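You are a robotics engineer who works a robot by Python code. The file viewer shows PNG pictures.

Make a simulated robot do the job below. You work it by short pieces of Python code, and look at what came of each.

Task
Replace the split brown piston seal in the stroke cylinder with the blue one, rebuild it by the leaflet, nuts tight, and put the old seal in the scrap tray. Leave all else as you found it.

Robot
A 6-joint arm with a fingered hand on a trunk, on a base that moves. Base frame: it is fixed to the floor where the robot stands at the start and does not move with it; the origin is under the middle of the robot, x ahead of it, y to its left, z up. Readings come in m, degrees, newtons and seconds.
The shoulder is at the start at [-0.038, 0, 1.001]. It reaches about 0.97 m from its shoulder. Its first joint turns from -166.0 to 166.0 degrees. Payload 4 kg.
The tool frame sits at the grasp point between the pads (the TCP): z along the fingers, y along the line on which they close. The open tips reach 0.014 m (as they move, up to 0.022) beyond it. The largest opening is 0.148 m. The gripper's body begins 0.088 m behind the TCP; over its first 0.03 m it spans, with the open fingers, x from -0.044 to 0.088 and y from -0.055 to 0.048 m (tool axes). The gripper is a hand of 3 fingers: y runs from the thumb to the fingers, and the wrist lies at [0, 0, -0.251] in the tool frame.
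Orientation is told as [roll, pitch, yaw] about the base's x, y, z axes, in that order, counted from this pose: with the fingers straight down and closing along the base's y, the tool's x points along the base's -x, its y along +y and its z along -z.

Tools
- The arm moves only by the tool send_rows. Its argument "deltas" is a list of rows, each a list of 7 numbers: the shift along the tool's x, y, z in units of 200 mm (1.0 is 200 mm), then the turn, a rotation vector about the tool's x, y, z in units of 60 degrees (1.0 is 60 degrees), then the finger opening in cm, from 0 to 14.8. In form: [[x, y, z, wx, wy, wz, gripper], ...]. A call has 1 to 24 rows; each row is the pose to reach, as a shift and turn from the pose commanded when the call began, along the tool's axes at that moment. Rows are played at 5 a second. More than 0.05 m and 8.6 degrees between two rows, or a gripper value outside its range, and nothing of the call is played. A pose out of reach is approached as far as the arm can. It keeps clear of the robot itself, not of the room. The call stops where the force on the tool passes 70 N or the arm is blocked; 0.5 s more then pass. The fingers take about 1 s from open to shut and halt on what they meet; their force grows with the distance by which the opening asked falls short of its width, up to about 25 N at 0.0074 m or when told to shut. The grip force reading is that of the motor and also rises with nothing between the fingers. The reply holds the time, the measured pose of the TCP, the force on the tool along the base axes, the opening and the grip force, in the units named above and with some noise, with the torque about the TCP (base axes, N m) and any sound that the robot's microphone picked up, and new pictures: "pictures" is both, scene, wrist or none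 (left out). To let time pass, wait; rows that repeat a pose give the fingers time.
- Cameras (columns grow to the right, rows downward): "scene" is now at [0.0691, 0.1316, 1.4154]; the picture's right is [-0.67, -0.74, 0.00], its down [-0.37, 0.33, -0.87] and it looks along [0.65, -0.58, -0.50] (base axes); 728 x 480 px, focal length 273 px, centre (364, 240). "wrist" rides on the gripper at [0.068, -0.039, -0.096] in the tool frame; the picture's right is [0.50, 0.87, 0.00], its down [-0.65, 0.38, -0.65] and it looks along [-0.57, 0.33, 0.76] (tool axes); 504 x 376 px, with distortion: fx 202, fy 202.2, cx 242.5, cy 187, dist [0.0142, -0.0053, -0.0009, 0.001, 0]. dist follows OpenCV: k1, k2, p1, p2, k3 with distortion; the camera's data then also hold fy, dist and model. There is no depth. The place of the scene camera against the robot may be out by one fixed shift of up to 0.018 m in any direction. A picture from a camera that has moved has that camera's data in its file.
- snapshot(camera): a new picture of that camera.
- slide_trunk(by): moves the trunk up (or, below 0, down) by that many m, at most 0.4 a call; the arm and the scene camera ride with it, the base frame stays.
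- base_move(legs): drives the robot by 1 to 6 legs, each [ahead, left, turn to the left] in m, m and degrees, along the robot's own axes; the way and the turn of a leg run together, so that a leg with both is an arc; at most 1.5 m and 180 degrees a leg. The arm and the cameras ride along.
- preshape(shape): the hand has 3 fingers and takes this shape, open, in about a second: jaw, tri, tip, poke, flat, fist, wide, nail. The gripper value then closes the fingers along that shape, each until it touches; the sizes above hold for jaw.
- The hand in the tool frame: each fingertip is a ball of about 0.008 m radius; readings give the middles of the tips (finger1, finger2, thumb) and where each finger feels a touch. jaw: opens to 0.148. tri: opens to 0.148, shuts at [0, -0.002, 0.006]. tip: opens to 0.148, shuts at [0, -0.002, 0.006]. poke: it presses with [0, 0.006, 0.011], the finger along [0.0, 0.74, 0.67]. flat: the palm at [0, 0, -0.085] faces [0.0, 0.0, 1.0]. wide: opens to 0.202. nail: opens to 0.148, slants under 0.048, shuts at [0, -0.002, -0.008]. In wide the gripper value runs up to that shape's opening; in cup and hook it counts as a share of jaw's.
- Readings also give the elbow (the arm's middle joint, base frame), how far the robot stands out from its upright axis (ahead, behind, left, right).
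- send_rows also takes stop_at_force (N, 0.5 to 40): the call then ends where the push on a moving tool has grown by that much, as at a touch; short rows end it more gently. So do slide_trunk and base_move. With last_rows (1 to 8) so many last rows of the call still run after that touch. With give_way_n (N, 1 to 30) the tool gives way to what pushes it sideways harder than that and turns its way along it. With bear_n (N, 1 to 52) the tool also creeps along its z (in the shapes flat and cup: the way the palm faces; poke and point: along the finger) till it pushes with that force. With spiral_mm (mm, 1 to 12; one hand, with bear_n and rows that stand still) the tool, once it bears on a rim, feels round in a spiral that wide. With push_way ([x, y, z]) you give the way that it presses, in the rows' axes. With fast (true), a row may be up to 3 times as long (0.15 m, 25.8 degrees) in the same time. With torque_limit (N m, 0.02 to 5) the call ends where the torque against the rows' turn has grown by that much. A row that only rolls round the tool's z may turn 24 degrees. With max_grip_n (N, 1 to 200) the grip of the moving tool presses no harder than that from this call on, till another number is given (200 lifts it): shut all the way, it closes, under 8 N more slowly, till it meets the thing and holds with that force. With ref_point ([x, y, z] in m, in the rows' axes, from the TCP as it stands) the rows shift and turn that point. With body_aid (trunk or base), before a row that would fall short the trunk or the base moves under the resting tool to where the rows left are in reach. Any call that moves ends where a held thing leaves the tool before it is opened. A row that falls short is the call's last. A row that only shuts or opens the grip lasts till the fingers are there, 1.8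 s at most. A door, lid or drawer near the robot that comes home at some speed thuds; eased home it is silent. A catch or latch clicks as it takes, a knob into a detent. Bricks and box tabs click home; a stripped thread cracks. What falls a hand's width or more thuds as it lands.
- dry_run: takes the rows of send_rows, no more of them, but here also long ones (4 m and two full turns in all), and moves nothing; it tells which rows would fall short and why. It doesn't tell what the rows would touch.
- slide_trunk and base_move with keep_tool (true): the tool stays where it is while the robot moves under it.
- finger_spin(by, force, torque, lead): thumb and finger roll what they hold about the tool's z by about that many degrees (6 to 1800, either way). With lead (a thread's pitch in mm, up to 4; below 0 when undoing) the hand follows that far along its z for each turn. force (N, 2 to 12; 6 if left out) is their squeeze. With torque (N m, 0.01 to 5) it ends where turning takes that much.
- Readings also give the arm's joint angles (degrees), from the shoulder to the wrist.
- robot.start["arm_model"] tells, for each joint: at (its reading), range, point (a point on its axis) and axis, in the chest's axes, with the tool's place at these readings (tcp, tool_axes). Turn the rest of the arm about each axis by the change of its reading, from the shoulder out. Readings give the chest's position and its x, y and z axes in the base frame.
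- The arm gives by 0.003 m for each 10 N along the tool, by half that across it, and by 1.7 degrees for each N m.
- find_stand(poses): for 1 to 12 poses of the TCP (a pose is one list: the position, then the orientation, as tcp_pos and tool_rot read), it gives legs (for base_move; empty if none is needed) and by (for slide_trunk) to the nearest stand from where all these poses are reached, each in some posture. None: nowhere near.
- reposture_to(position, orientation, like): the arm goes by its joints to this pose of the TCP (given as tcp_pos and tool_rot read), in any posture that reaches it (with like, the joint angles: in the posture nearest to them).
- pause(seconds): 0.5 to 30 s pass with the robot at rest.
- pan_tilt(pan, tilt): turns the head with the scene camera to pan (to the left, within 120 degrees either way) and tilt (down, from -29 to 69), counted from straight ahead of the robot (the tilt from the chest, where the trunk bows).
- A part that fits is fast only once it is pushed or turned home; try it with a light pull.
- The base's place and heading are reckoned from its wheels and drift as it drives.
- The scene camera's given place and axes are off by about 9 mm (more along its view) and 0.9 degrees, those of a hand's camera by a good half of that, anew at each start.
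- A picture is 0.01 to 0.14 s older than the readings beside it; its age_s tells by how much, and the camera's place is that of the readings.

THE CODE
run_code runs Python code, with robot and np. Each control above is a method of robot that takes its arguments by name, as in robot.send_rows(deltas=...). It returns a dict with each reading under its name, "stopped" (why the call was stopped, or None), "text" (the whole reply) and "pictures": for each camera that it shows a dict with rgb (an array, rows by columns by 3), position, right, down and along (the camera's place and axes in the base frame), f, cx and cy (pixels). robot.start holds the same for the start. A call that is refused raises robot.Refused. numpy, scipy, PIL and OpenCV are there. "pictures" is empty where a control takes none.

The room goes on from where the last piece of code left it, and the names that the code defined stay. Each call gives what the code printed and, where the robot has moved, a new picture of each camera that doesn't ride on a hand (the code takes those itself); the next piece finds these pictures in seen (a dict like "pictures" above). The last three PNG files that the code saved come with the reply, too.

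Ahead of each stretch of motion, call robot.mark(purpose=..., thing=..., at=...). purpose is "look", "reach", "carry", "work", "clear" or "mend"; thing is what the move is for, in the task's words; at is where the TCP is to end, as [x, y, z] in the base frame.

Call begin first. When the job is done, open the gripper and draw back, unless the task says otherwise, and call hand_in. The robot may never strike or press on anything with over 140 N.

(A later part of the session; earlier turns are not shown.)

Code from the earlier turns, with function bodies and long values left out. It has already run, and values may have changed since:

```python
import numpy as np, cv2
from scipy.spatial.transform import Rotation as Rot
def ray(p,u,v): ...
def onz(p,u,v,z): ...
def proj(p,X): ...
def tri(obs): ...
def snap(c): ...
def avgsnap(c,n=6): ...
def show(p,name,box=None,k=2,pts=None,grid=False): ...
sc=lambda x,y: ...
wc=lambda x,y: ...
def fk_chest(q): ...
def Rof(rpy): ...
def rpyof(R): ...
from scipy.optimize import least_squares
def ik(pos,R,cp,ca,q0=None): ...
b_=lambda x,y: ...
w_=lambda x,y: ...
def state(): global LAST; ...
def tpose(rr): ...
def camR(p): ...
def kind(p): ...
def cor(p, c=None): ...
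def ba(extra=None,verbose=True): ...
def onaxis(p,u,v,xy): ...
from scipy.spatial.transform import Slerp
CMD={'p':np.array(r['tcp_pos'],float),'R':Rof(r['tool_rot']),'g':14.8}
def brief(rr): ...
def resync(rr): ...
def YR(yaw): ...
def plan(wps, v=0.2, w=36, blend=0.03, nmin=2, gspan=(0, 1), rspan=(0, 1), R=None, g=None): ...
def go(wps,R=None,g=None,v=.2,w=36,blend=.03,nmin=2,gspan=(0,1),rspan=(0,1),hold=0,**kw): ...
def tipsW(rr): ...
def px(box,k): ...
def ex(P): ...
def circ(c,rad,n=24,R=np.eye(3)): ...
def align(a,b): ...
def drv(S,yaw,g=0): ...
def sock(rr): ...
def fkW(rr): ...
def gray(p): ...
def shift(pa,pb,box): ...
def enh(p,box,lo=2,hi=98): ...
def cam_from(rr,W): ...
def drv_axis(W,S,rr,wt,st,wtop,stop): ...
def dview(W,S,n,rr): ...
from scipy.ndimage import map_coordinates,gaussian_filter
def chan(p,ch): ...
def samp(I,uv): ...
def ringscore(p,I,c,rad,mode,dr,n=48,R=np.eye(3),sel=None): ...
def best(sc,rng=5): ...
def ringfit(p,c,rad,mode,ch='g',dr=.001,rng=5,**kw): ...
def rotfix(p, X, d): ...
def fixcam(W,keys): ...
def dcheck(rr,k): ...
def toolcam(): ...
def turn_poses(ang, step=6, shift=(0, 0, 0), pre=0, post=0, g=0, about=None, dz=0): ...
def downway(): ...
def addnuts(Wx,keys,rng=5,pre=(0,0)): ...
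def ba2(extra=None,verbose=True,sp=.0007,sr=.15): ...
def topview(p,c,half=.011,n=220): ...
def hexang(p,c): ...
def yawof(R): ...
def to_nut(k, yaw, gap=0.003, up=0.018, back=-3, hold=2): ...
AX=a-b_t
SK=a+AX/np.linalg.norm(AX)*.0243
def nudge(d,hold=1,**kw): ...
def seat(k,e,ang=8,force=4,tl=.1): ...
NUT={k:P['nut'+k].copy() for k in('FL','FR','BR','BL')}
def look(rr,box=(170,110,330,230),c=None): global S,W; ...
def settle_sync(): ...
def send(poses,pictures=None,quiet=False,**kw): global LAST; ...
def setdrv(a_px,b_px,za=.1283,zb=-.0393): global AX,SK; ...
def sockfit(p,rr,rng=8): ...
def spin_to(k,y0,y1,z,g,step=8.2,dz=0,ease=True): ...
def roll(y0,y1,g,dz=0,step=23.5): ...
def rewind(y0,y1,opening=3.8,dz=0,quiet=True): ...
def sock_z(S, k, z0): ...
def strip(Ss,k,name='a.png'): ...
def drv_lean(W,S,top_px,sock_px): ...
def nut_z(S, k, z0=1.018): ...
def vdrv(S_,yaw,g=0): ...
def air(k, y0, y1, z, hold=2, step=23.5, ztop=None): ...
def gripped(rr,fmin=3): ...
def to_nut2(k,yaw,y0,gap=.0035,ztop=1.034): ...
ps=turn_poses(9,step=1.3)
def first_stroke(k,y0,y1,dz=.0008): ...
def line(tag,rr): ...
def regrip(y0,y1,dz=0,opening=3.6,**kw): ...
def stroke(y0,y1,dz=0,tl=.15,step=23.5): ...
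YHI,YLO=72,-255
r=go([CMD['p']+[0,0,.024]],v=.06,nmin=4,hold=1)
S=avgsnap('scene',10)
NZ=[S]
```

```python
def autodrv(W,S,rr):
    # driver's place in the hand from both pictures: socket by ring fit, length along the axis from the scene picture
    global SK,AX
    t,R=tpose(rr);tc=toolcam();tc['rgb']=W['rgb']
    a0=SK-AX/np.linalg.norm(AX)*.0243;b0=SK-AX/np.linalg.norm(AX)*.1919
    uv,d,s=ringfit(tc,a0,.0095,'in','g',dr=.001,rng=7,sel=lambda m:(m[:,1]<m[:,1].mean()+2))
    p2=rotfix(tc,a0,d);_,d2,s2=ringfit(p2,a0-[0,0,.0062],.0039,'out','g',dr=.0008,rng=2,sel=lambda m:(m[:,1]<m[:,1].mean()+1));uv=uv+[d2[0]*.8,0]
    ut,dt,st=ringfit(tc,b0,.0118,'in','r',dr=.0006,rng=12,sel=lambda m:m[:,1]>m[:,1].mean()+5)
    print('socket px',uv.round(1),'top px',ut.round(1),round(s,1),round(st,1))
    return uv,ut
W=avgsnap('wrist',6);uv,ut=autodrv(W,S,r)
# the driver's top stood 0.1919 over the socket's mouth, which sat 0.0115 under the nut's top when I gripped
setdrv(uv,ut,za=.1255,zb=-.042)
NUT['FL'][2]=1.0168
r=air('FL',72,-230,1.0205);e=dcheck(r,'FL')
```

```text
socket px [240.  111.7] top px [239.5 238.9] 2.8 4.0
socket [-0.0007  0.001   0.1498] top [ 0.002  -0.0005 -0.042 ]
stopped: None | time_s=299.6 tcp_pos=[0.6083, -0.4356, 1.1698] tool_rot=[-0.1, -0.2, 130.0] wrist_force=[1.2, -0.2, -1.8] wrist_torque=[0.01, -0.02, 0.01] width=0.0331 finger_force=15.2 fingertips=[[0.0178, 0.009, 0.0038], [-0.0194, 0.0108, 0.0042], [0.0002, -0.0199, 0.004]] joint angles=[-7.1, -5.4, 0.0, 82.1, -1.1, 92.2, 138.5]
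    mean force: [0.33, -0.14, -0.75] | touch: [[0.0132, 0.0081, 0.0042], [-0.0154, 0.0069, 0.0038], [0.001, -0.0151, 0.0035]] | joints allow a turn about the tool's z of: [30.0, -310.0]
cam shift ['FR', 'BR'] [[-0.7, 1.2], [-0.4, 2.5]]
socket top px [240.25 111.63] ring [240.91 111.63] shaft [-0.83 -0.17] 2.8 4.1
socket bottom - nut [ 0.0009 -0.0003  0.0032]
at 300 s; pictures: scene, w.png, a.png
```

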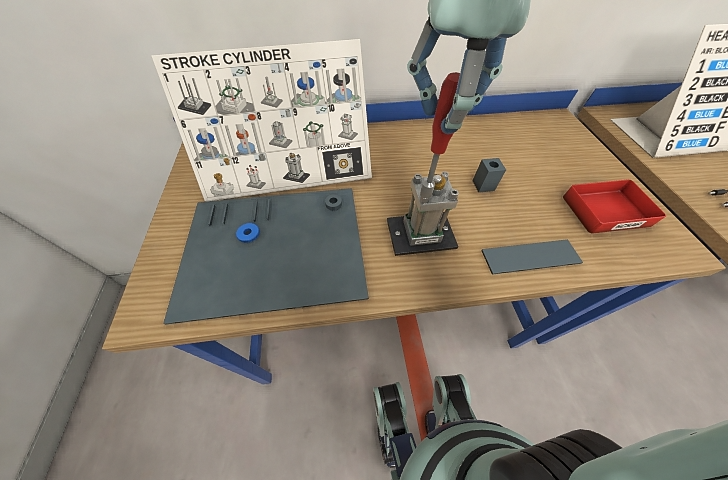

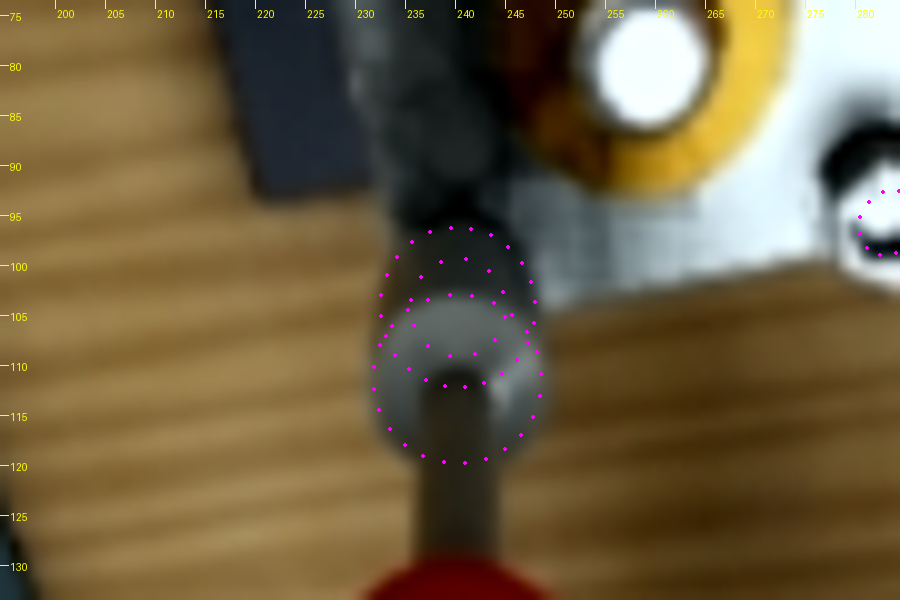

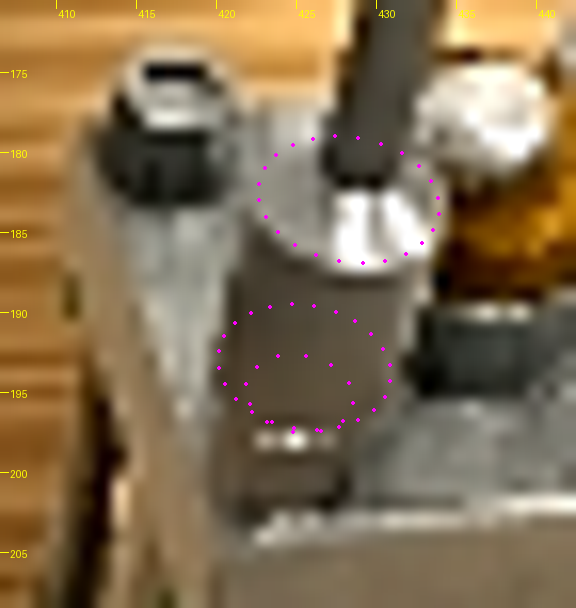

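```python
def lower_on(k,e,depth=.0105):
    p=CMD['p']-[e[0]*.8,e[1]*.8,0];tot=e[2]+depth
    rr=send([(p-[0,0,d],CMD['R'],0) for d in np.r_[.0005,np.linspace(.002,tot,6)]],stop_at_force=3,quiet=True);d=sock(rr)-NUT[k];line('lower',rr);print(d);return rr,d[2]
r,dz=lower_on('FL',e)
assert dz<-.006
r=stroke(-230,72,dz=.0008,tl=.08,step=18)
if not r['stopped']:
    regrip(72,-255,dz=.0002)
    r=stroke(-255,72,dz=.0008,tl=.08,step=15)
```

```text
lower None yaw 130.1 p [0.6071, -0.4344, 1.1559] F [0.0, -0.7, -0.6] Tz 0.01 w 0.0331 14.7 []
[-0.0007  0.001  -0.0107]
turn None yaw 72.0 p [0.6075, -0.4343, 1.1581] F [0.5, 0.2, -0.1] Tz 0.02 w 0.0328 14.6 []
grip None yaw 105.3 p [0.6067, -0.4342, 1.1574] F [0.1, 0.6, -1.1] Tz 0.01 w 0.0336 14.9 []
turn None yaw 72.3 p [0.6083, -0.434, 1.1584] F [-0.1, -0.6, -0.8] Tz -0.01 w 0.0332 14.7 []
at 315 s; pictures: scene
```

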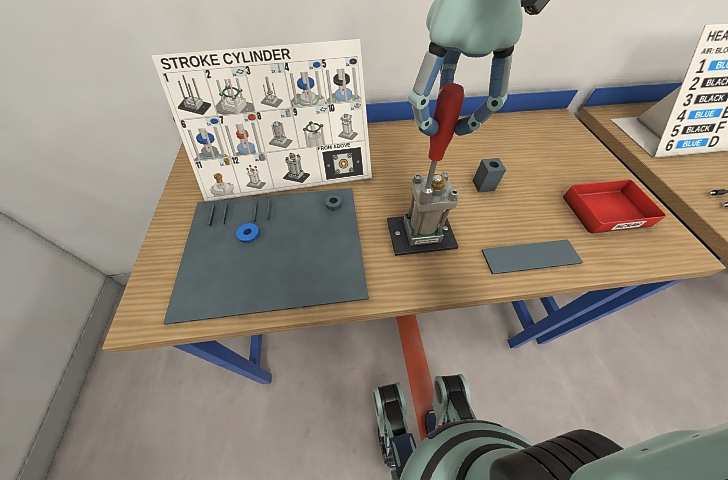

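```python
r=go([CMD['p']+[0,0,.024]],v=.05,nmin=4,hold=1)
S=avgsnap('scene',10);NZ.append(S);print(nut_z(S,'FL',1.018),shift(NZ[0],S,(418,194,431,205)));strip(NZ,'FL')
W=avgsnap('wrist',6);show(cor(W),'w.png',(170,60,310,170),8,grid=10)
show(cor(S),'b.png',(405,160,470,215),16,grid=5,pts=circ([*NUT['FL'][:2],1.018],.0062,12)+circ([*NUT['FR'][:2],1.018],.0062,12))
```

```text
stopped: None | time_s=316.4 tcp_pos=[0.6067, -0.4343, 1.1822] tool_rot=[0.0, -0.2, 72.1] wrist_force=[0.0, -0.5, -1.2] wrist_torque=[0.01, 0.01, 0.01] width=0.0332 finger_force=15.0 fingertips=[[0.0174, 0.0092, 0.0043], [-0.0189, 0.0093, 0.0038], [0.0002, -0.0199, 0.004]] joint angles=[-7.3, -5.3, 0.0, 79.7, -1.3, 94.3, -163.4]
    touch: [[0.0121, 0.0065, 0.0044], [-0.0155, 0.0066, 0.0041], [0.0009, -0.0146, 0.0038]] | joints allow a turn about the tool's z of: [330.0, 0.0]
(1.0173, np.float64(425.4), np.float64(194.93)) (array([-0.1106, -0.0016], dtype=float32), 0.897)
at 316 s; pictures: scene, a.png, w.png, b.png
```

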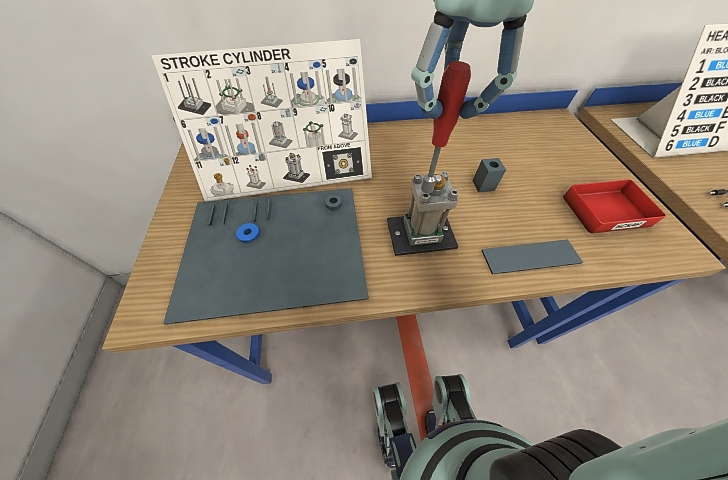

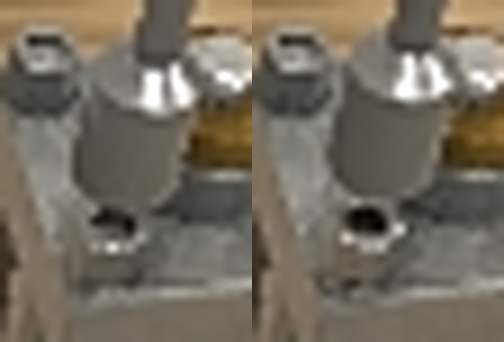

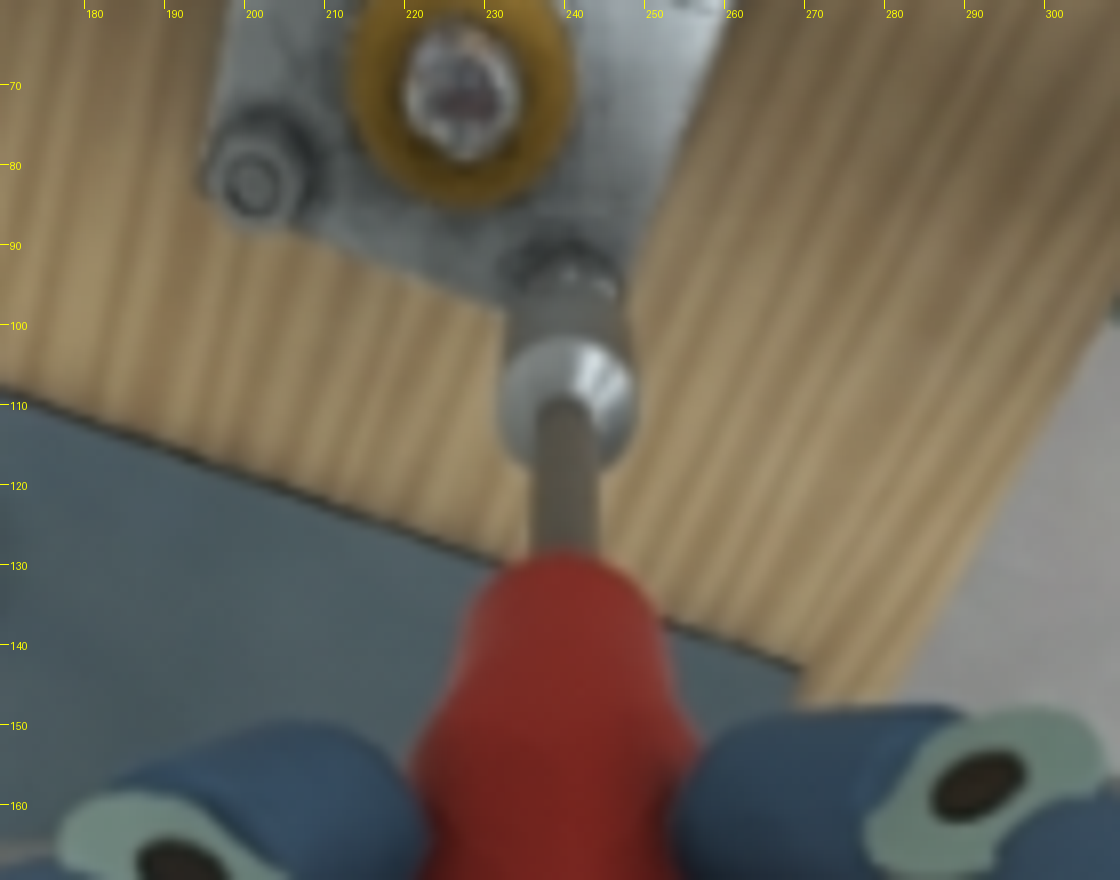

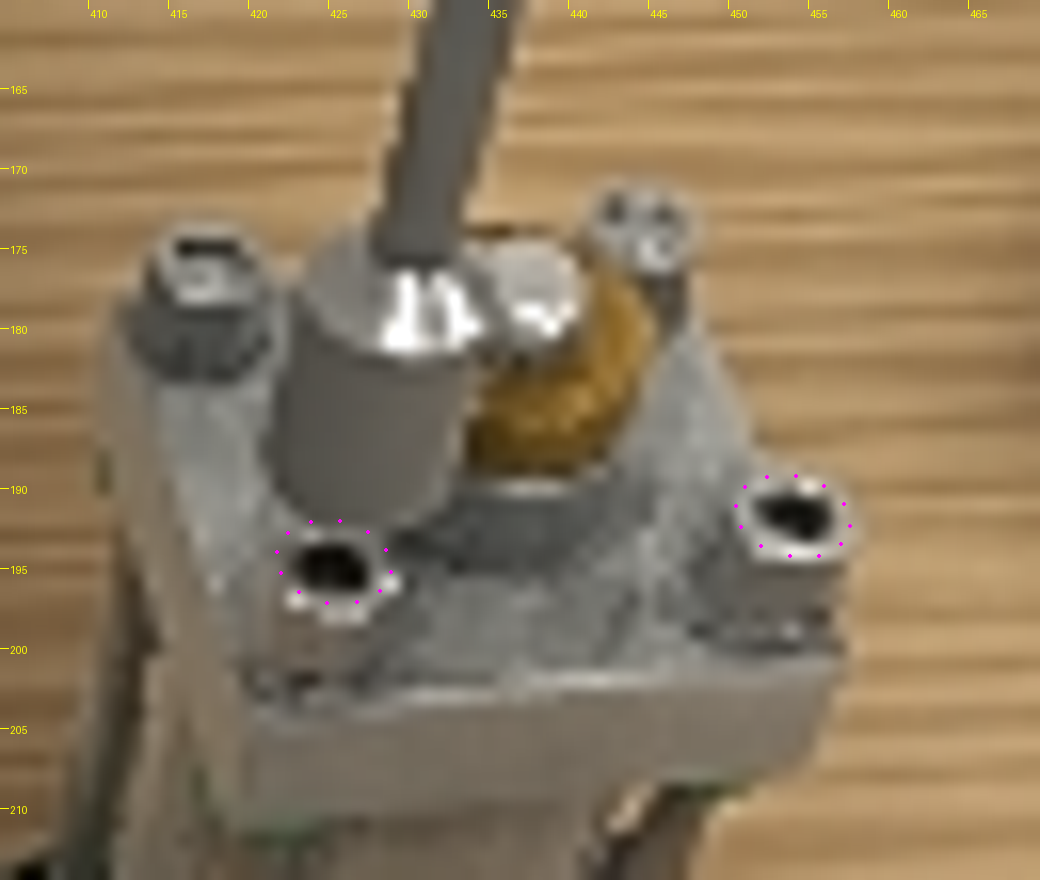

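```python
uv,ut=autodrv(W,S,r);setdrv(uv,ut,za=.1265,zb=-.041);NUT['FL'][2]=1.0173
r=air('FL',72,-230,1.021);e=dcheck(r,'FL')
assert np.hypot(*e[:2])<.003
r,dz=lower_on('FL',e)
assert dz<-.006
r=stroke(-230,72,dz=.0008,tl=.06,step=12)
```

```text
socket px [239.9 110.4] top px [238.5 238.4] 3.0 4.0
socket [0.0006 0.0003 0.1508] top [ 0.0008 -0.0004 -0.041 ]
stopped: None | time_s=319.9 tcp_pos=[0.6065, -0.4341, 1.1715] tool_rot=[0.0, -0.1, 130.0] wrist_force=[-0.1, 1.1, -0.9] wrist_torque=[-0.02, 0.03, 0.01] width=0.0332 finger_force=14.7 fingertips=[[0.0174, 0.0092, 0.0043], [-0.0189, 0.0093, 0.0038], [0.0002, -0.0199, 0.004]] joint angles=[-7.4, -5.7, 0.0, 82.1, -1.4, 92.4, 138.8]
    mean force: [0.39, 0.19, -1.32] | touch: [[0.0121, 0.0065, 0.0042], [-0.0154, 0.0066, 0.0042], [0.0002, -0.0148, 0.004]] | joints allow a turn about the tool's z of: [30.0, -310.0]
cam shift ['FR', 'BR'] [[-1.5, 0.0], [-1.3, 0.8]]
socket top px [239.98 110.21] ring [240.65 110.21] shaft [-0.84 -0.11] 3.3 4.3
socket bottom - nut [ 0.0012 -0.0003  0.0034]
lower None yaw 130.1 p [0.6065, -0.4338, 1.159] F [-0.2, -0.5, -1.9] Tz -0.01 w 0.0332 14.7 []
[-0.      0.0004 -0.0091]
Traceback (most recent call last):
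  File "code94", line 7, in <module>
    r=stroke(-230,72,dz=.0008,tl=.06,step=12)
  File "code90", line 15, in stroke
    rr=send(roll(y0,y1,0,dz,step),quiet=True,torque_limit=tl);line('turn',rr);return rr
  File "code60", line 16, in send
    rr=robot.send_rows(deltas=rows,**kw);LAST=rr;LOG.append(rr['text'])
Refused: the rows must be a list of 1 to 24 entries
at 322 s; pictures: scene, w.png, a.png
```

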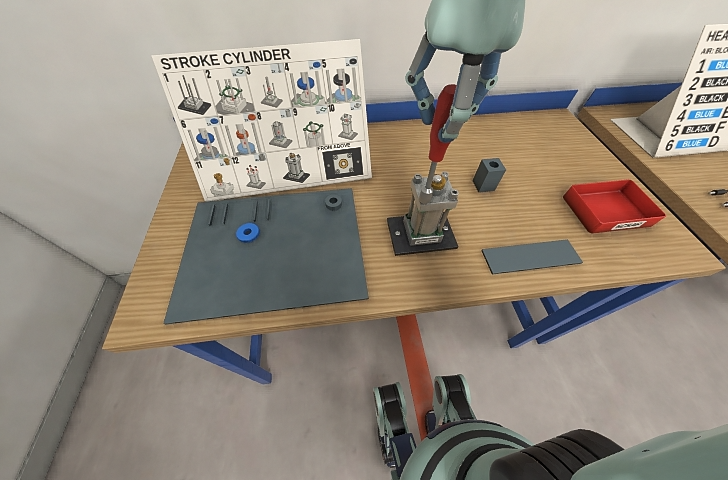

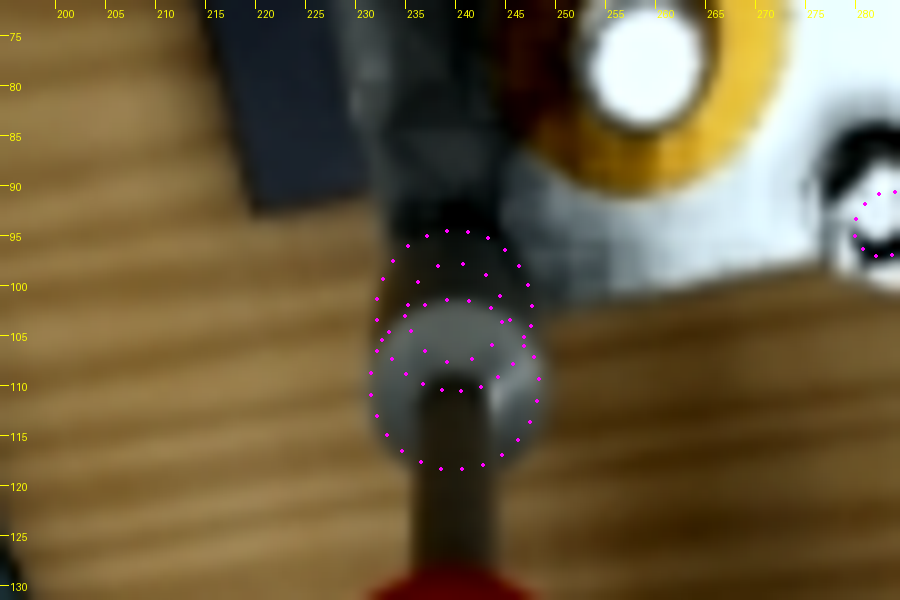

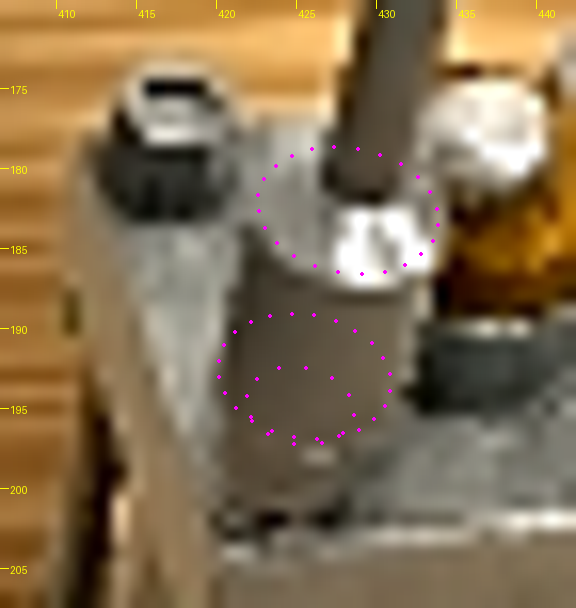

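```python
r=stroke(-230,72,dz=.0003,tl=.06,step=13.5)
```

```text
turn None yaw 72.3 p [0.6058, -0.4337, 1.1582] F [0.2, 0.6, 0.8] Tz -0.02 w 0.0335 14.9 []
at 327 s; pictures: scene
```

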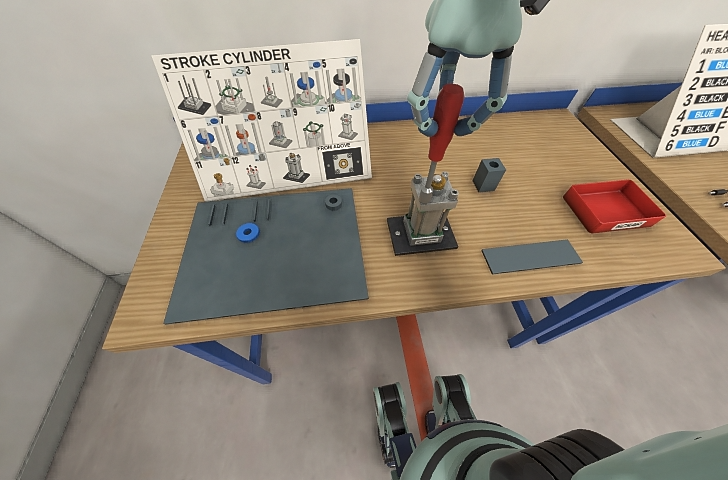

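```python
r=go([CMD['p']+[0,0,.024]],v=.05,nmin=4,hold=1)
S=avgsnap('scene',10);NZ.append(S);print(nut_z(S,'FL',1.018),shift(NZ[1],S,(418,193,431,205)));strip(NZ,'FL')
W=avgsnap('wrist',6)
show(cor(S),'b.png',(405,160,470,215),16,grid=5,pts=circ([*NUT['FL'][:2],1.018],.0062,12)+circ([*NUT['FR'][:2],1.018],.0062,12))
```

```text
stopped: None | time_s=328.1 tcp_pos=[0.6043, -0.4342, 1.1821] tool_rot=[-0.1, 0.2, 72.1] wrist_force=[-0.9, -0.4, -2.2] wrist_torque=[0.02, -0.01, -0.02] width=0.0335 finger_force=15.7 fingertips=[[0.0174, 0.0092, 0.0043], [-0.0189, 0.0093, 0.0038], [0.0002, -0.0199, 0.004]] joint angles=[-7.8, -5.6, 0.0, 80.2, -1.7, 94.3, -162.8]
    touch: [[0.0117, 0.0068, 0.0038], [-0.0146, 0.0074, 0.0041], [0.0011, -0.0157, 0.0039]] | joints allow a turn about the tool's z of: [330.0, -10.0]
(1.0173, np.float64(425.16), np.float64(194.81)) (array([ 0.2812, -0.4369], dtype=float32), 0.75)
at 328 s; pictures: scene, a.png, b.png
```

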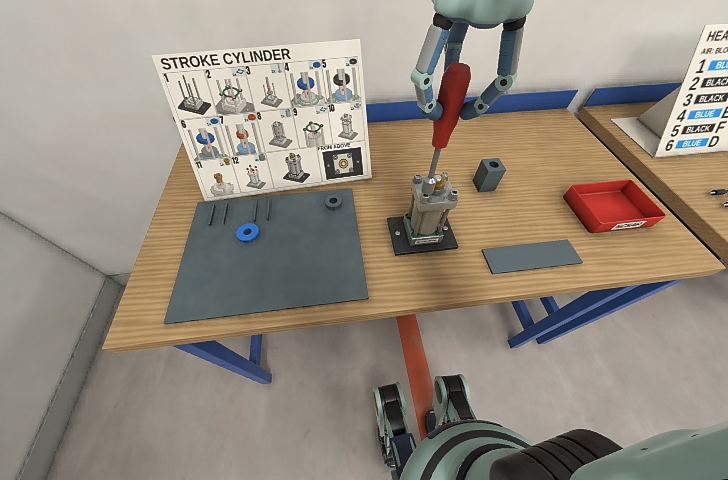

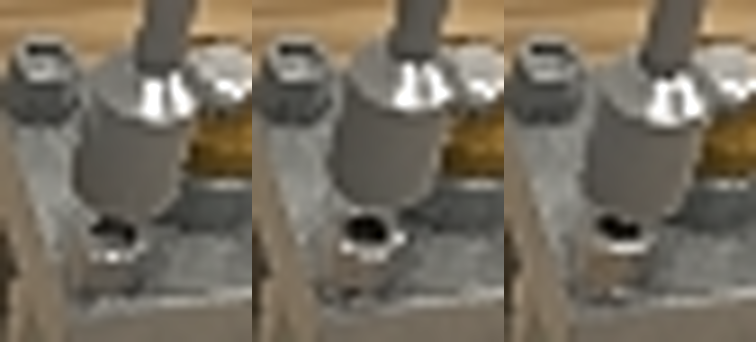

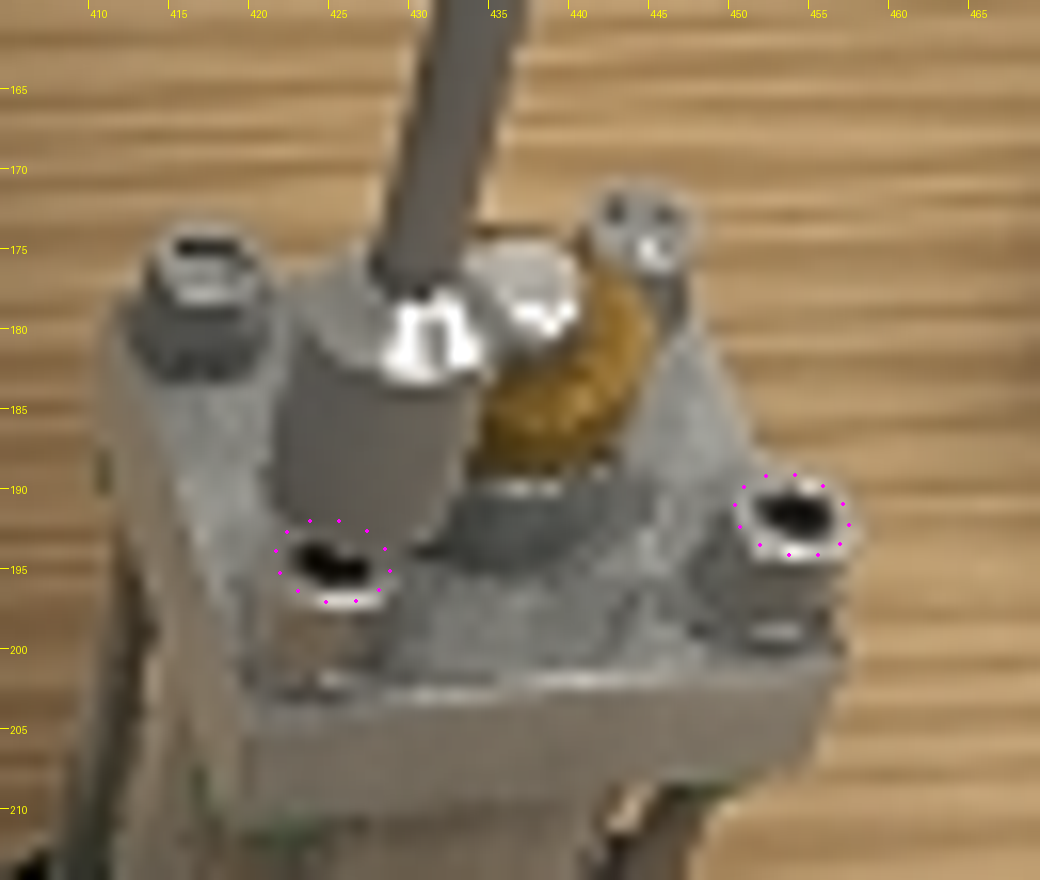

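```python
uv,ut=autodrv(W,S,r);setdrv(uv,ut,za=.1265,zb=-.041);NUT['FL'][2]=1.018
r=air('FL',72,-230,1.0217);e=dcheck(r,'FL')
assert np.hypot(*e[:2])<.003
r,dz=lower_on('FL',e)
assert dz<-.006
r=stroke(-230,72,dz=.0003,tl=.06,step=13.5)
```

```text
socket px [240.  110.8] top px [238.6 238.7] 3.4 4.0
socket [0.0002 0.0006 0.1508] top [ 0.0006 -0.0003 -0.041 ]
stopped: None | time_s=331.4 tcp_pos=[0.6065, -0.4361, 1.1716] tool_rot=[-0.1, -0.2, 130.2] wrist_force=[0.4, 0.2, -0.8] wrist_torque=[-0.01, 0.01, 0.02] width=0.0335 finger_force=15.1 fingertips=[[0.0174, 0.0092, 0.0043], [-0.0189, 0.0093, 0.0038], [0.0002, -0.0199, 0.004]] joint angles=[-7.2, -5.6, 0.0, 81.9, -1.2, 92.6, 138.5]
    mean force: [-0.46, -0.07, -1.17] | touch: [[0.0125, 0.0071, 0.0039], [-0.0153, 0.0073, 0.0037], [0.0012, -0.0151, 0.0041]] | joints allow a turn about the tool's z of: [30.0, -310.0]
cam shift ['FR', 'BR'] [[-0.4, 0.0], [-0.1, 0.4]]
socket top px [240.11 110.51] ring [240.88 110.51] shaft [-0.97 -0.21] 3.1 4.3
socket bottom - nut [ 0.0005 -0.0004  0.0028]
lower None yaw 130.4 p [0.6075, -0.4332, 1.16] F [0.2, -0.7, -0.4] Tz 0.0 w 0.0335 15.4 []
[ 0.0003  0.0016 -0.0088]
turn None yaw 72.1 p [0.6075, -0.4329, 1.16] F [-0.6, -0.4, -1.1] Tz -0.02 w 0.0335 15.2 []
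at 338 s; pictures: scene, w.png, a.png
```

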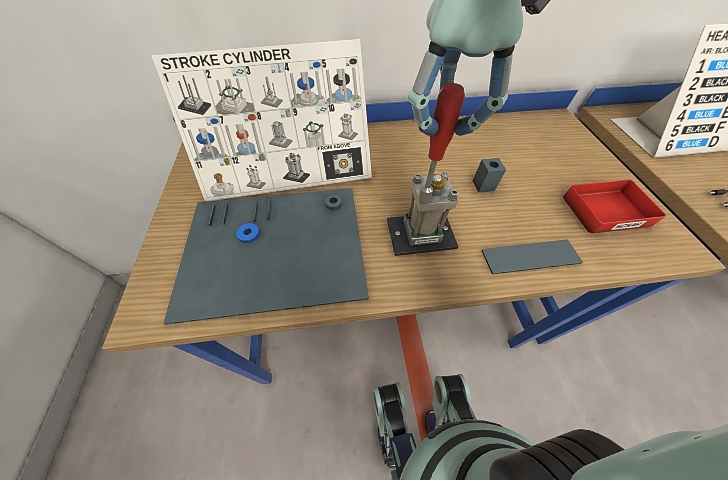

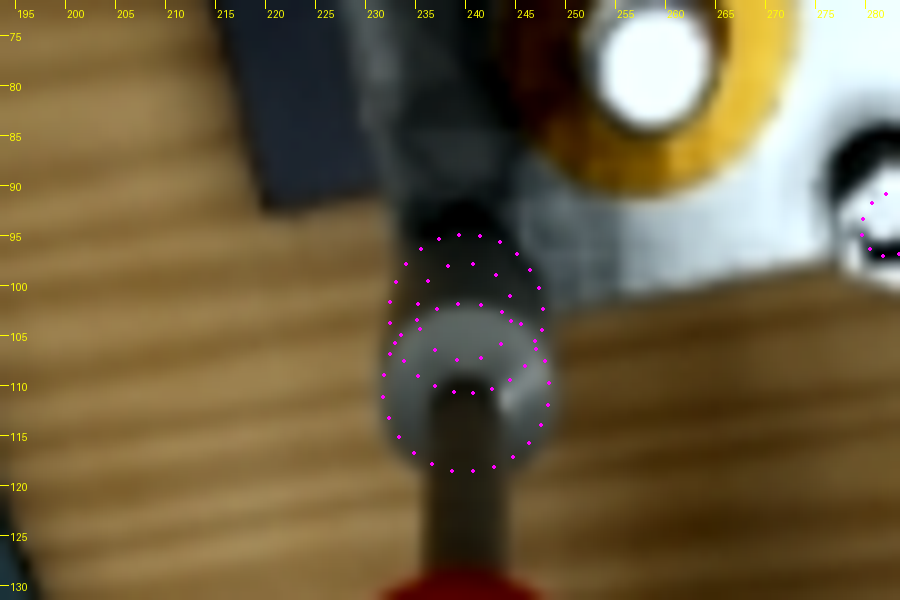

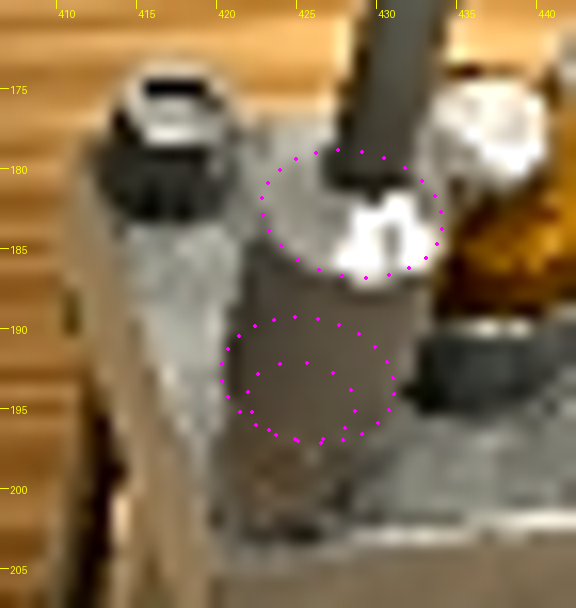

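```python
r=go([CMD['p']+[0,0,.027]],v=.05,nmin=4,hold=1)
S=avgsnap('scene',16);NZ.append(S);print(nut_z(S,'FL',1.018),shift(NZ[2],S,(418,194,431,205)));strip(NZ,'FL')
W=avgsnap('wrist',6)
show(cor(S),'b.png',(405,160,470,215),16,grid=5,pts=circ([*NUT['FL'][:2],1.018],.0062,12)+circ([*NUT['FR'][:2],1.018],.0062,12))
for s_ in NZ: print(np.round(chan(s_,'g')[190:206,424:427].mean(1)).astype(int))
```

```text
stopped: None | time_s=339.5 tcp_pos=[0.6066, -0.4347, 1.1853] tool_rot=[0.0, -0.2, 72.0] wrist_force=[0.7, -0.3, -0.7] wrist_torque=[0.02, -0.01, 0.0] width=0.0335 finger_force=14.3 fingertips=[[0.0174, 0.0092, 0.0043], [-0.0189, 0.0093, 0.0038], [0.0002, -0.0199, 0.004]] joint angles=[-7.4, -5.3, 0.0, 79.1, -1.4, 94.9, -163.1]
    touch: [[0.0119, 0.0071, 0.0034], [-0.015, 0.0071, 0.0034], [0.0007, -0.0158, 0.0036]] | joints allow a turn about the tool's z of: [330.0, -10.0]
(1.0186, np.float64(425.37), np.float64(194.38)) (array([-0.0385, -0.1816], dtype=float32), 0.929)
[ 84  83  82  88  50  32  78  98 164  85  89  87  77 127 123 102]
[ 81  80  82 127  21  15  37 131 137  96  92  96  69 108 101 107]
[ 84  83  82  91  51  12  71 185  93  96  92  90 115  77 110 107]
[ 78 102 123  55  17  15  80 149  87  90  94  81 139  71 115 107]
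at 340 s; pictures: scene, a.png, b.png
```

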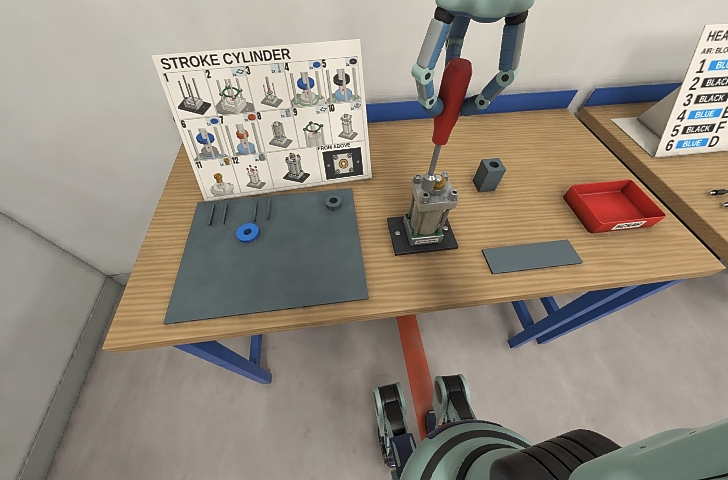

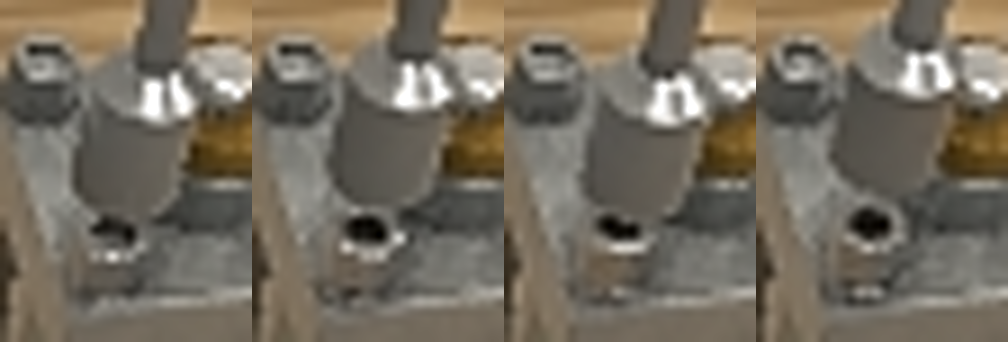

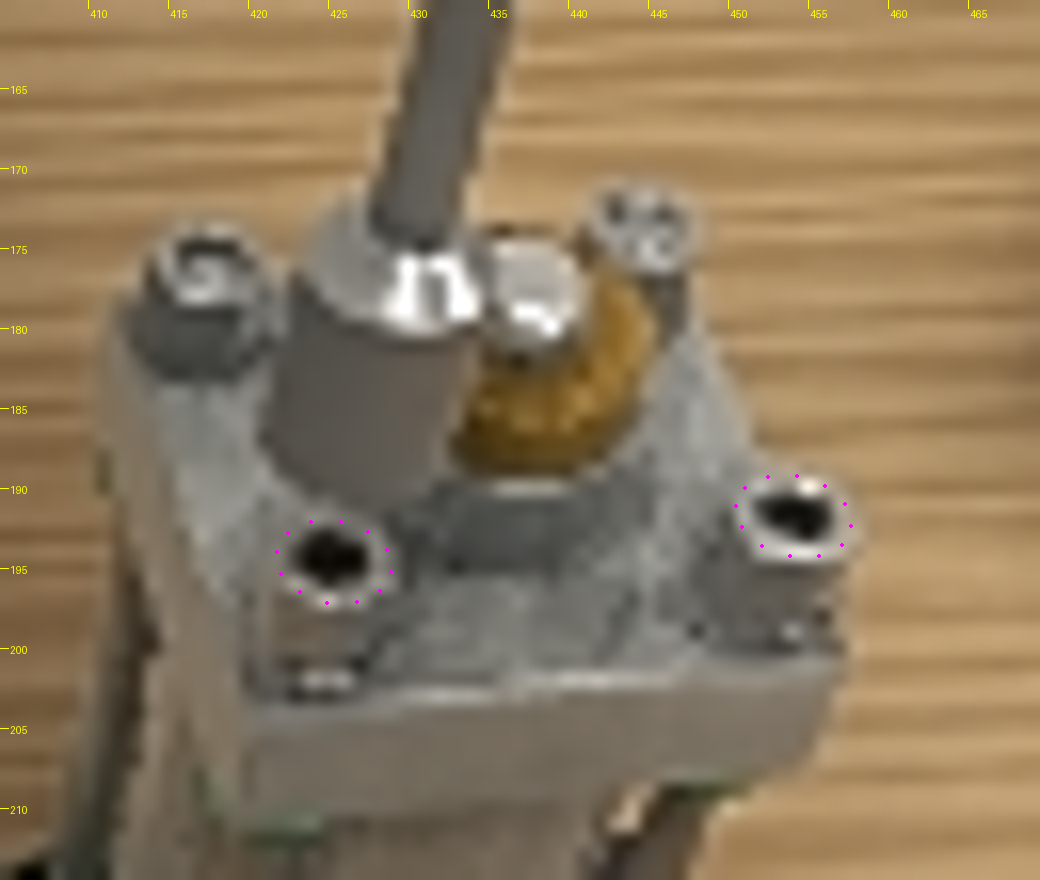

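```python
def lift_stroke(k,z,y_hi,y_lo):
    global W,S,r
    uv,ut=autodrv(W,S,r);setdrv(uv,ut,za=.1265,zb=-.041);NUT[k][2]=z
    r=air(k,y_hi,y_lo,z+.0037);e=dcheck(r,k)
    assert np.hypot(*e[:2])<.003
    r,dz=lower_on(k,e,depth=.0115)
    assert dz<-.006
    r=stroke(y_lo,y_hi,dz=.0003,tl=.07,step=20)
    assert gripped(r)
    r=go([CMD['p']+[0,0,.027]],v=.06,nmin=4,hold=1,quiet=True)
    S=avgsnap('scene',16);W=avgsnap('wrist',6);print('nut',nut_z(S,k,z))
lift_stroke('FL',1.0185,72,-230);NZ.append(S);strip(NZ,'FL')
for s_ in NZ: print(np.round(chan(s_,'g')[190:206,424:427].mean(1)).astype(int))
show(cor(S),'w.png',(405,160,470,215),16,grid=5,pts=circ([*NUT['FL'][:2],1.018],.0062,12)+circ([*NUT['FR'][:2],1.018],.0062,12))
```

```text
socket px [239.6 110.8] top px [238.8 238.6] 3.2 4.0
socket [-0.0001  0.0001  0.1508] top [ 0.0007 -0.0002 -0.041 ]
stopped: None | time_s=342.8 tcp_pos=[0.6067, -0.4365, 1.1718] tool_rot=[0.2, 0.2, 130.0] wrist_force=[-0.2, -0.4, -1.6] wrist_torque=[0.06, -0.01, 0.0] width=0.0335 finger_force=14.8 fingertips=[[0.0174, 0.0092, 0.0043], [-0.0189, 0.0093, 0.0038], [0.0002, -0.0199, 0.004]] joint angles=[-7.5, -5.5, 0.0, 81.6, -1.6, 92.7, 138.9]
    mean force: [-0.13, -0.18, -1.33] | touch: [[0.0116, 0.0071, 0.0039], [-0.0137, 0.0067, 0.0046], [0.0013, -0.0146, 0.0042]] | joints allow a turn about the tool's z of: [30.0, -310.0]
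cam shift ['FR', 'BR'] [[-1.5, 0.4], [-1.4, 1.3]]
socket top px [239.52 110.63] ring [240.26 110.63] shaft [-0.92 -0.19] 3.0 4.1
socket bottom - nut [ 0.0012 -0.0008  0.0025]
lower None yaw 130.1 p [0.6042, -0.4342, 1.1591] F [0.3, -0.2, -1.3] Tz 0.02 w 0.0335 15.4 []
[-0.0027 -0.0001 -0.0102]
turn None yaw 72.1 p [0.6045, -0.4341, 1.1592] F [0.4, 0.0, -1.8] Tz -0.01 w 0.0335 15.2 []
nut (1.0191, np.float64(425.37), np.float64(194.13))
[ 84  83  82  88  50  32  78  98 164  85  89  87  77 127 123 102]
[ 81  80  82 127  21  15  37 131 137  96  92  96  69 108 101 107]
[ 84  83  82  91  51  12  71 185  93  96  92  90 115  77 110 107]
[ 78 102 123  55  17  15  80 149  87  90  94  81 139  71 115 107]
[ 78 106 122  30  20  18  86 126  91  91  96  86 111  72 117 104]
at 350 s; pictures: scene, a.png, w.png
```

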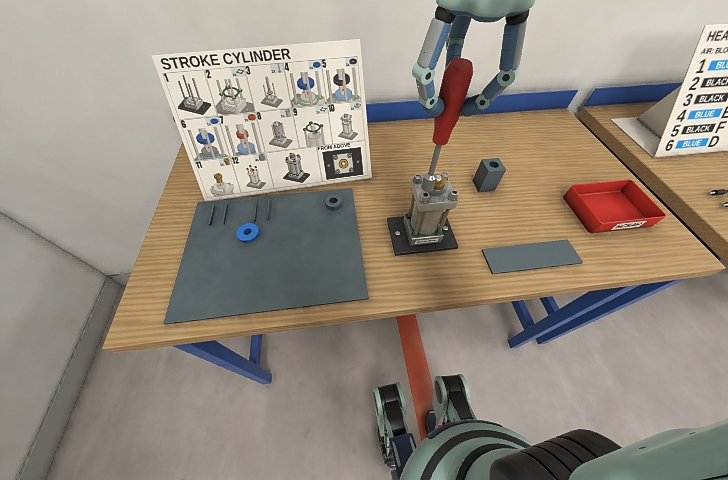

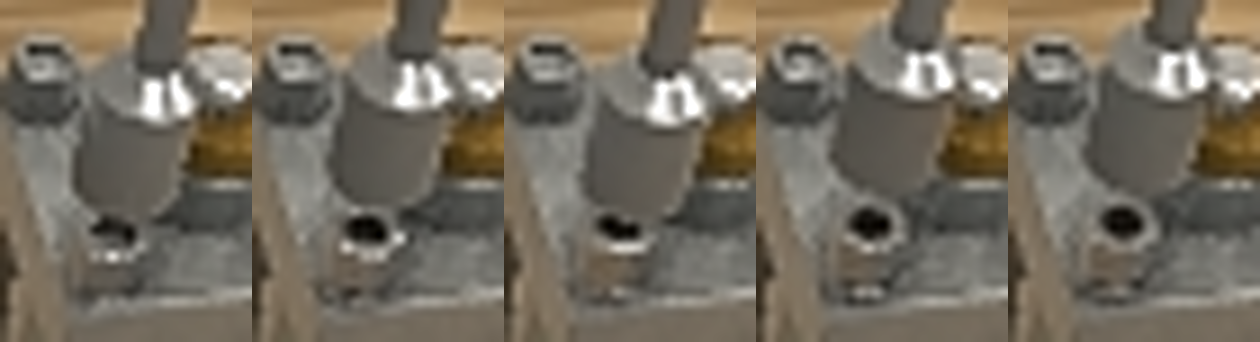

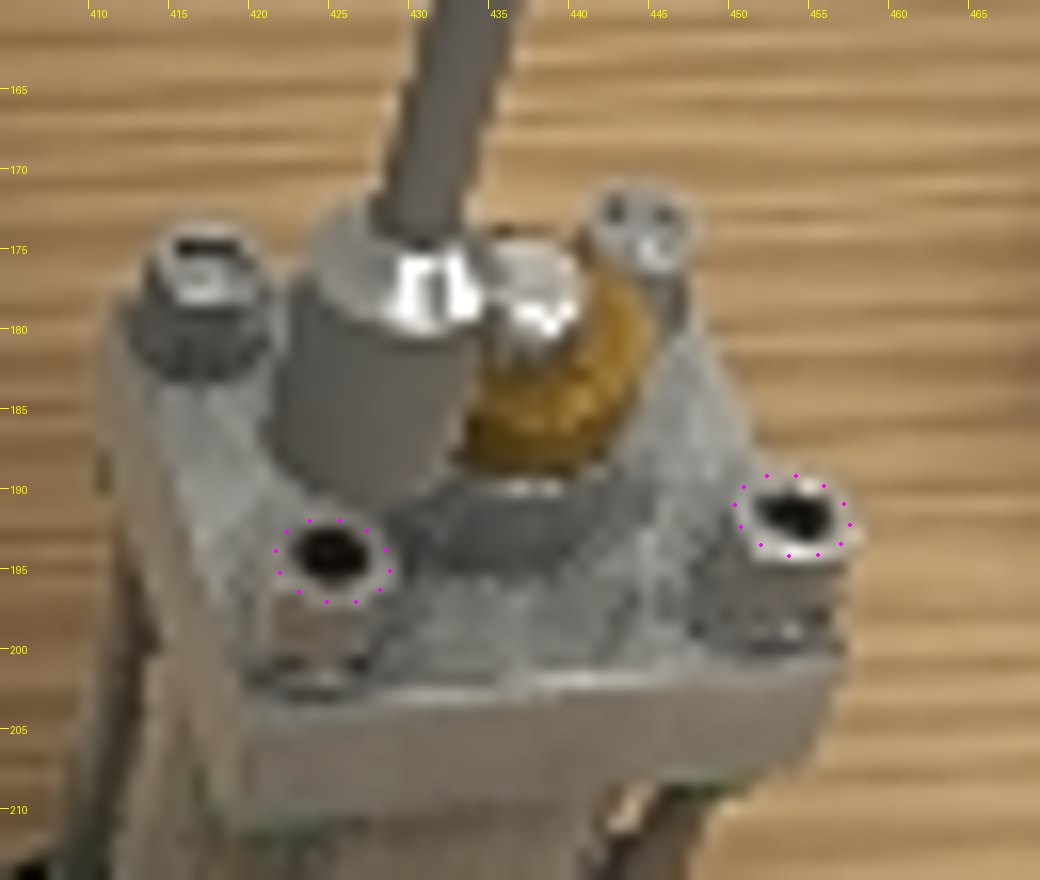

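```python
def ecc(pa,pb,box,up=4):
    pad=4;a=gray(pa)[box[1]:box[3],box[0]:box[2]];B=gray(pb)
    yy,xx=np.mgrid[box[1]:box[3],box[0]:box[2]].astype(float);Bs=gaussian_filter(B,.6);As=gaussian_filter(gray(pa),.6)[box[1]:box[3],box[0]:box[2]]
    def f(d):
        b=map_coordinates(Bs,[yy+d[1],xx+d[0]],order=3);return (b-As+d[2]).ravel()
    return least_squares(f,[0,0,0],loss='soft_l1',f_scale=8,diff_step=None,x_scale=[.1,.1,1]).x[:2].round(2)
for i in range(1,5):
    print(i,'nut',ecc(NZ[i-1],NZ[i],(421,193,430,199)),'FR',ecc(NZ[i-1],NZ[i],(449,187,460,202)),'plate',ecc(NZ[i-1],NZ[i],(385,212,460,258)))
print(ecc(NZ[3],NZ[4],(420,191,431,198)),ecc(NZ[3],NZ[4],(419,198,430,203)))
```

```text
1 nut [0. 0.] FR [ 0. -0.] plate [0. 0.]
2 nut [-0.01 -0.33] FR [ 0. -0.] plate [-0.   -0.01]
3 nut [0. 0.] FR [0. 0.] plate [0. 0.]
4 nut [-0.   -0.08] FR [0. 0.] plate [0. 0.]
[ 0.01 -0.03] [0.03 0.07]
at 350 s; pictures: none, as the robot has not moved
```

```python
def ecc(pa,pb,box,rng=1.0):
    yy,xx=np.mgrid[box[1]:box[3],box[0]:box[2]].astype(float);m=6
    cut=lambda p:gaussian_filter(np.clip(gray(p)[box[1]-m:box[3]+m,box[0]-m:box[2]+m].astype(float),0,130),.6)
    A,B=cut(pa),cut(pb);yy-=box[1]-m;xx-=box[0]-m;g=np.arange(-rng,rng+.001,.05)
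    v=[(np.std(map_coordinates(B,[yy+b/2,xx+a/2],order=3)-map_coordinates(A,[yy-b/2,xx-a/2],order=3)),a,b) for a in g for b in g]
    return np.round(min(v)[1:],2)
for i in range(1,5):
    print(i,'nut top',ecc(NZ[i-1],NZ[i],(421,194 if i<4 else 191,430,199)),'foot',ecc(NZ[i-1],NZ[i],(420,199,430,203)),'FR',ecc(NZ[i-1],NZ[i],(449,187,460,202)))
```

```text
1 nut top [-0.25 -0.15] foot [0.2  0.25] FR [0. 0.]
2 nut top [ 0.  -0.2] foot [ 0.35 -1.  ] FR [-0.05 -0.05]
3 nut top [-0.05 -0.35] foot [-0.5   0.15] FR [0. 0.]
4 nut top [ 0.   -0.15] foot [0.   0.05] FR [0. 0.]
at 350 s; pictures: none, as the robot has not moved
```

```python
NUT['FL'][2]=1.0188;NUT['FR'][2]=1.018
def fixcam(W,keys):
    p=cor(W);ds=[];ks=[]
    for k in keys:
        u,v=proj(p,NUT[k])[0]
        if 8<v<368 and 8<u<496 and not(v>118 and abs(u-240)<16+(v-118)*.25) and v<143:
            _,d,s=ringfit(p,NUT[k],.0036,'dark',dr=.0013,rng=4) if NUT[k][2]<1.0145 else ringfit(p,NUT[k],.0039,'out',dr=.0011,rng=4)
            if s>.8: ds.append(d);ks.append(k)
    d=np.median(ds,0);print('cam shift',ks,np.round(ds,1).tolist())
    return rotfix(p,np.mean([NUT[k] for k in ks],0),d)
def engage_cw(k,e,y0):
    rr=send([(CMD['p']+np.array([-e[0]*.8,-e[1]*.8,-d]),CMD['R'],0) for d in(.0005,.002,e[2],e[2])],quiet=True)
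    rr=send(turn_poses(-115,step=5.5,pre=1,post=1),bear_n=3,push_way=downway(),torque_limit=.06,quiet=True);line('cw',rr);d=(sock(rr)-NUT[k])[2];print(d)
    if d>-.008:
        rr=send(turn_poses(9,step=1.3),bear_n=5,push_way=downway(),torque_limit=.25,quiet=True);line('sink',rr);d=(sock(rr)-NUT[k])[2];print(d)
    return rr,d
uv,ut=autodrv(W,S,r);setdrv(uv,ut,za=.1265,zb=-.041)
robot.mark(purpose='work',thing='unscrew the back left nut with the driver',at=[*NUT['BL'][:2],1.157])
r=air('BL',72,-135,NUT['BL'][2]+.004,ztop=1.034,step=18);e=dcheck(r,'BL')
assert np.hypot(*e[:2])<.003
r,d=engage_cw('BL',e,-135)
```

```text
socket px [239. 111.] top px [239.4 238.6] 2.8 4.0
socket [-0.0007 -0.0005  0.1508] top [ 0.0009  0.     -0.041 ]
Traceback (most recent call last):
  File "code102", line 20, in <module>
    r=air('BL',72,-135,NUT['BL'][2]+.004,ztop=1.034,step=18);e=dcheck(r,'BL')
  File "code75", line 17, in air
    return send(ps+[ps[-1]]*hold)
  File "code60", line 16, in send
    rr=robot.send_rows(deltas=rows,**kw);LAST=rr;LOG.append(rr['text'])
Refused: row 3 steps farther than a row can; nothing moved
at 350 s; pictures: scene
```

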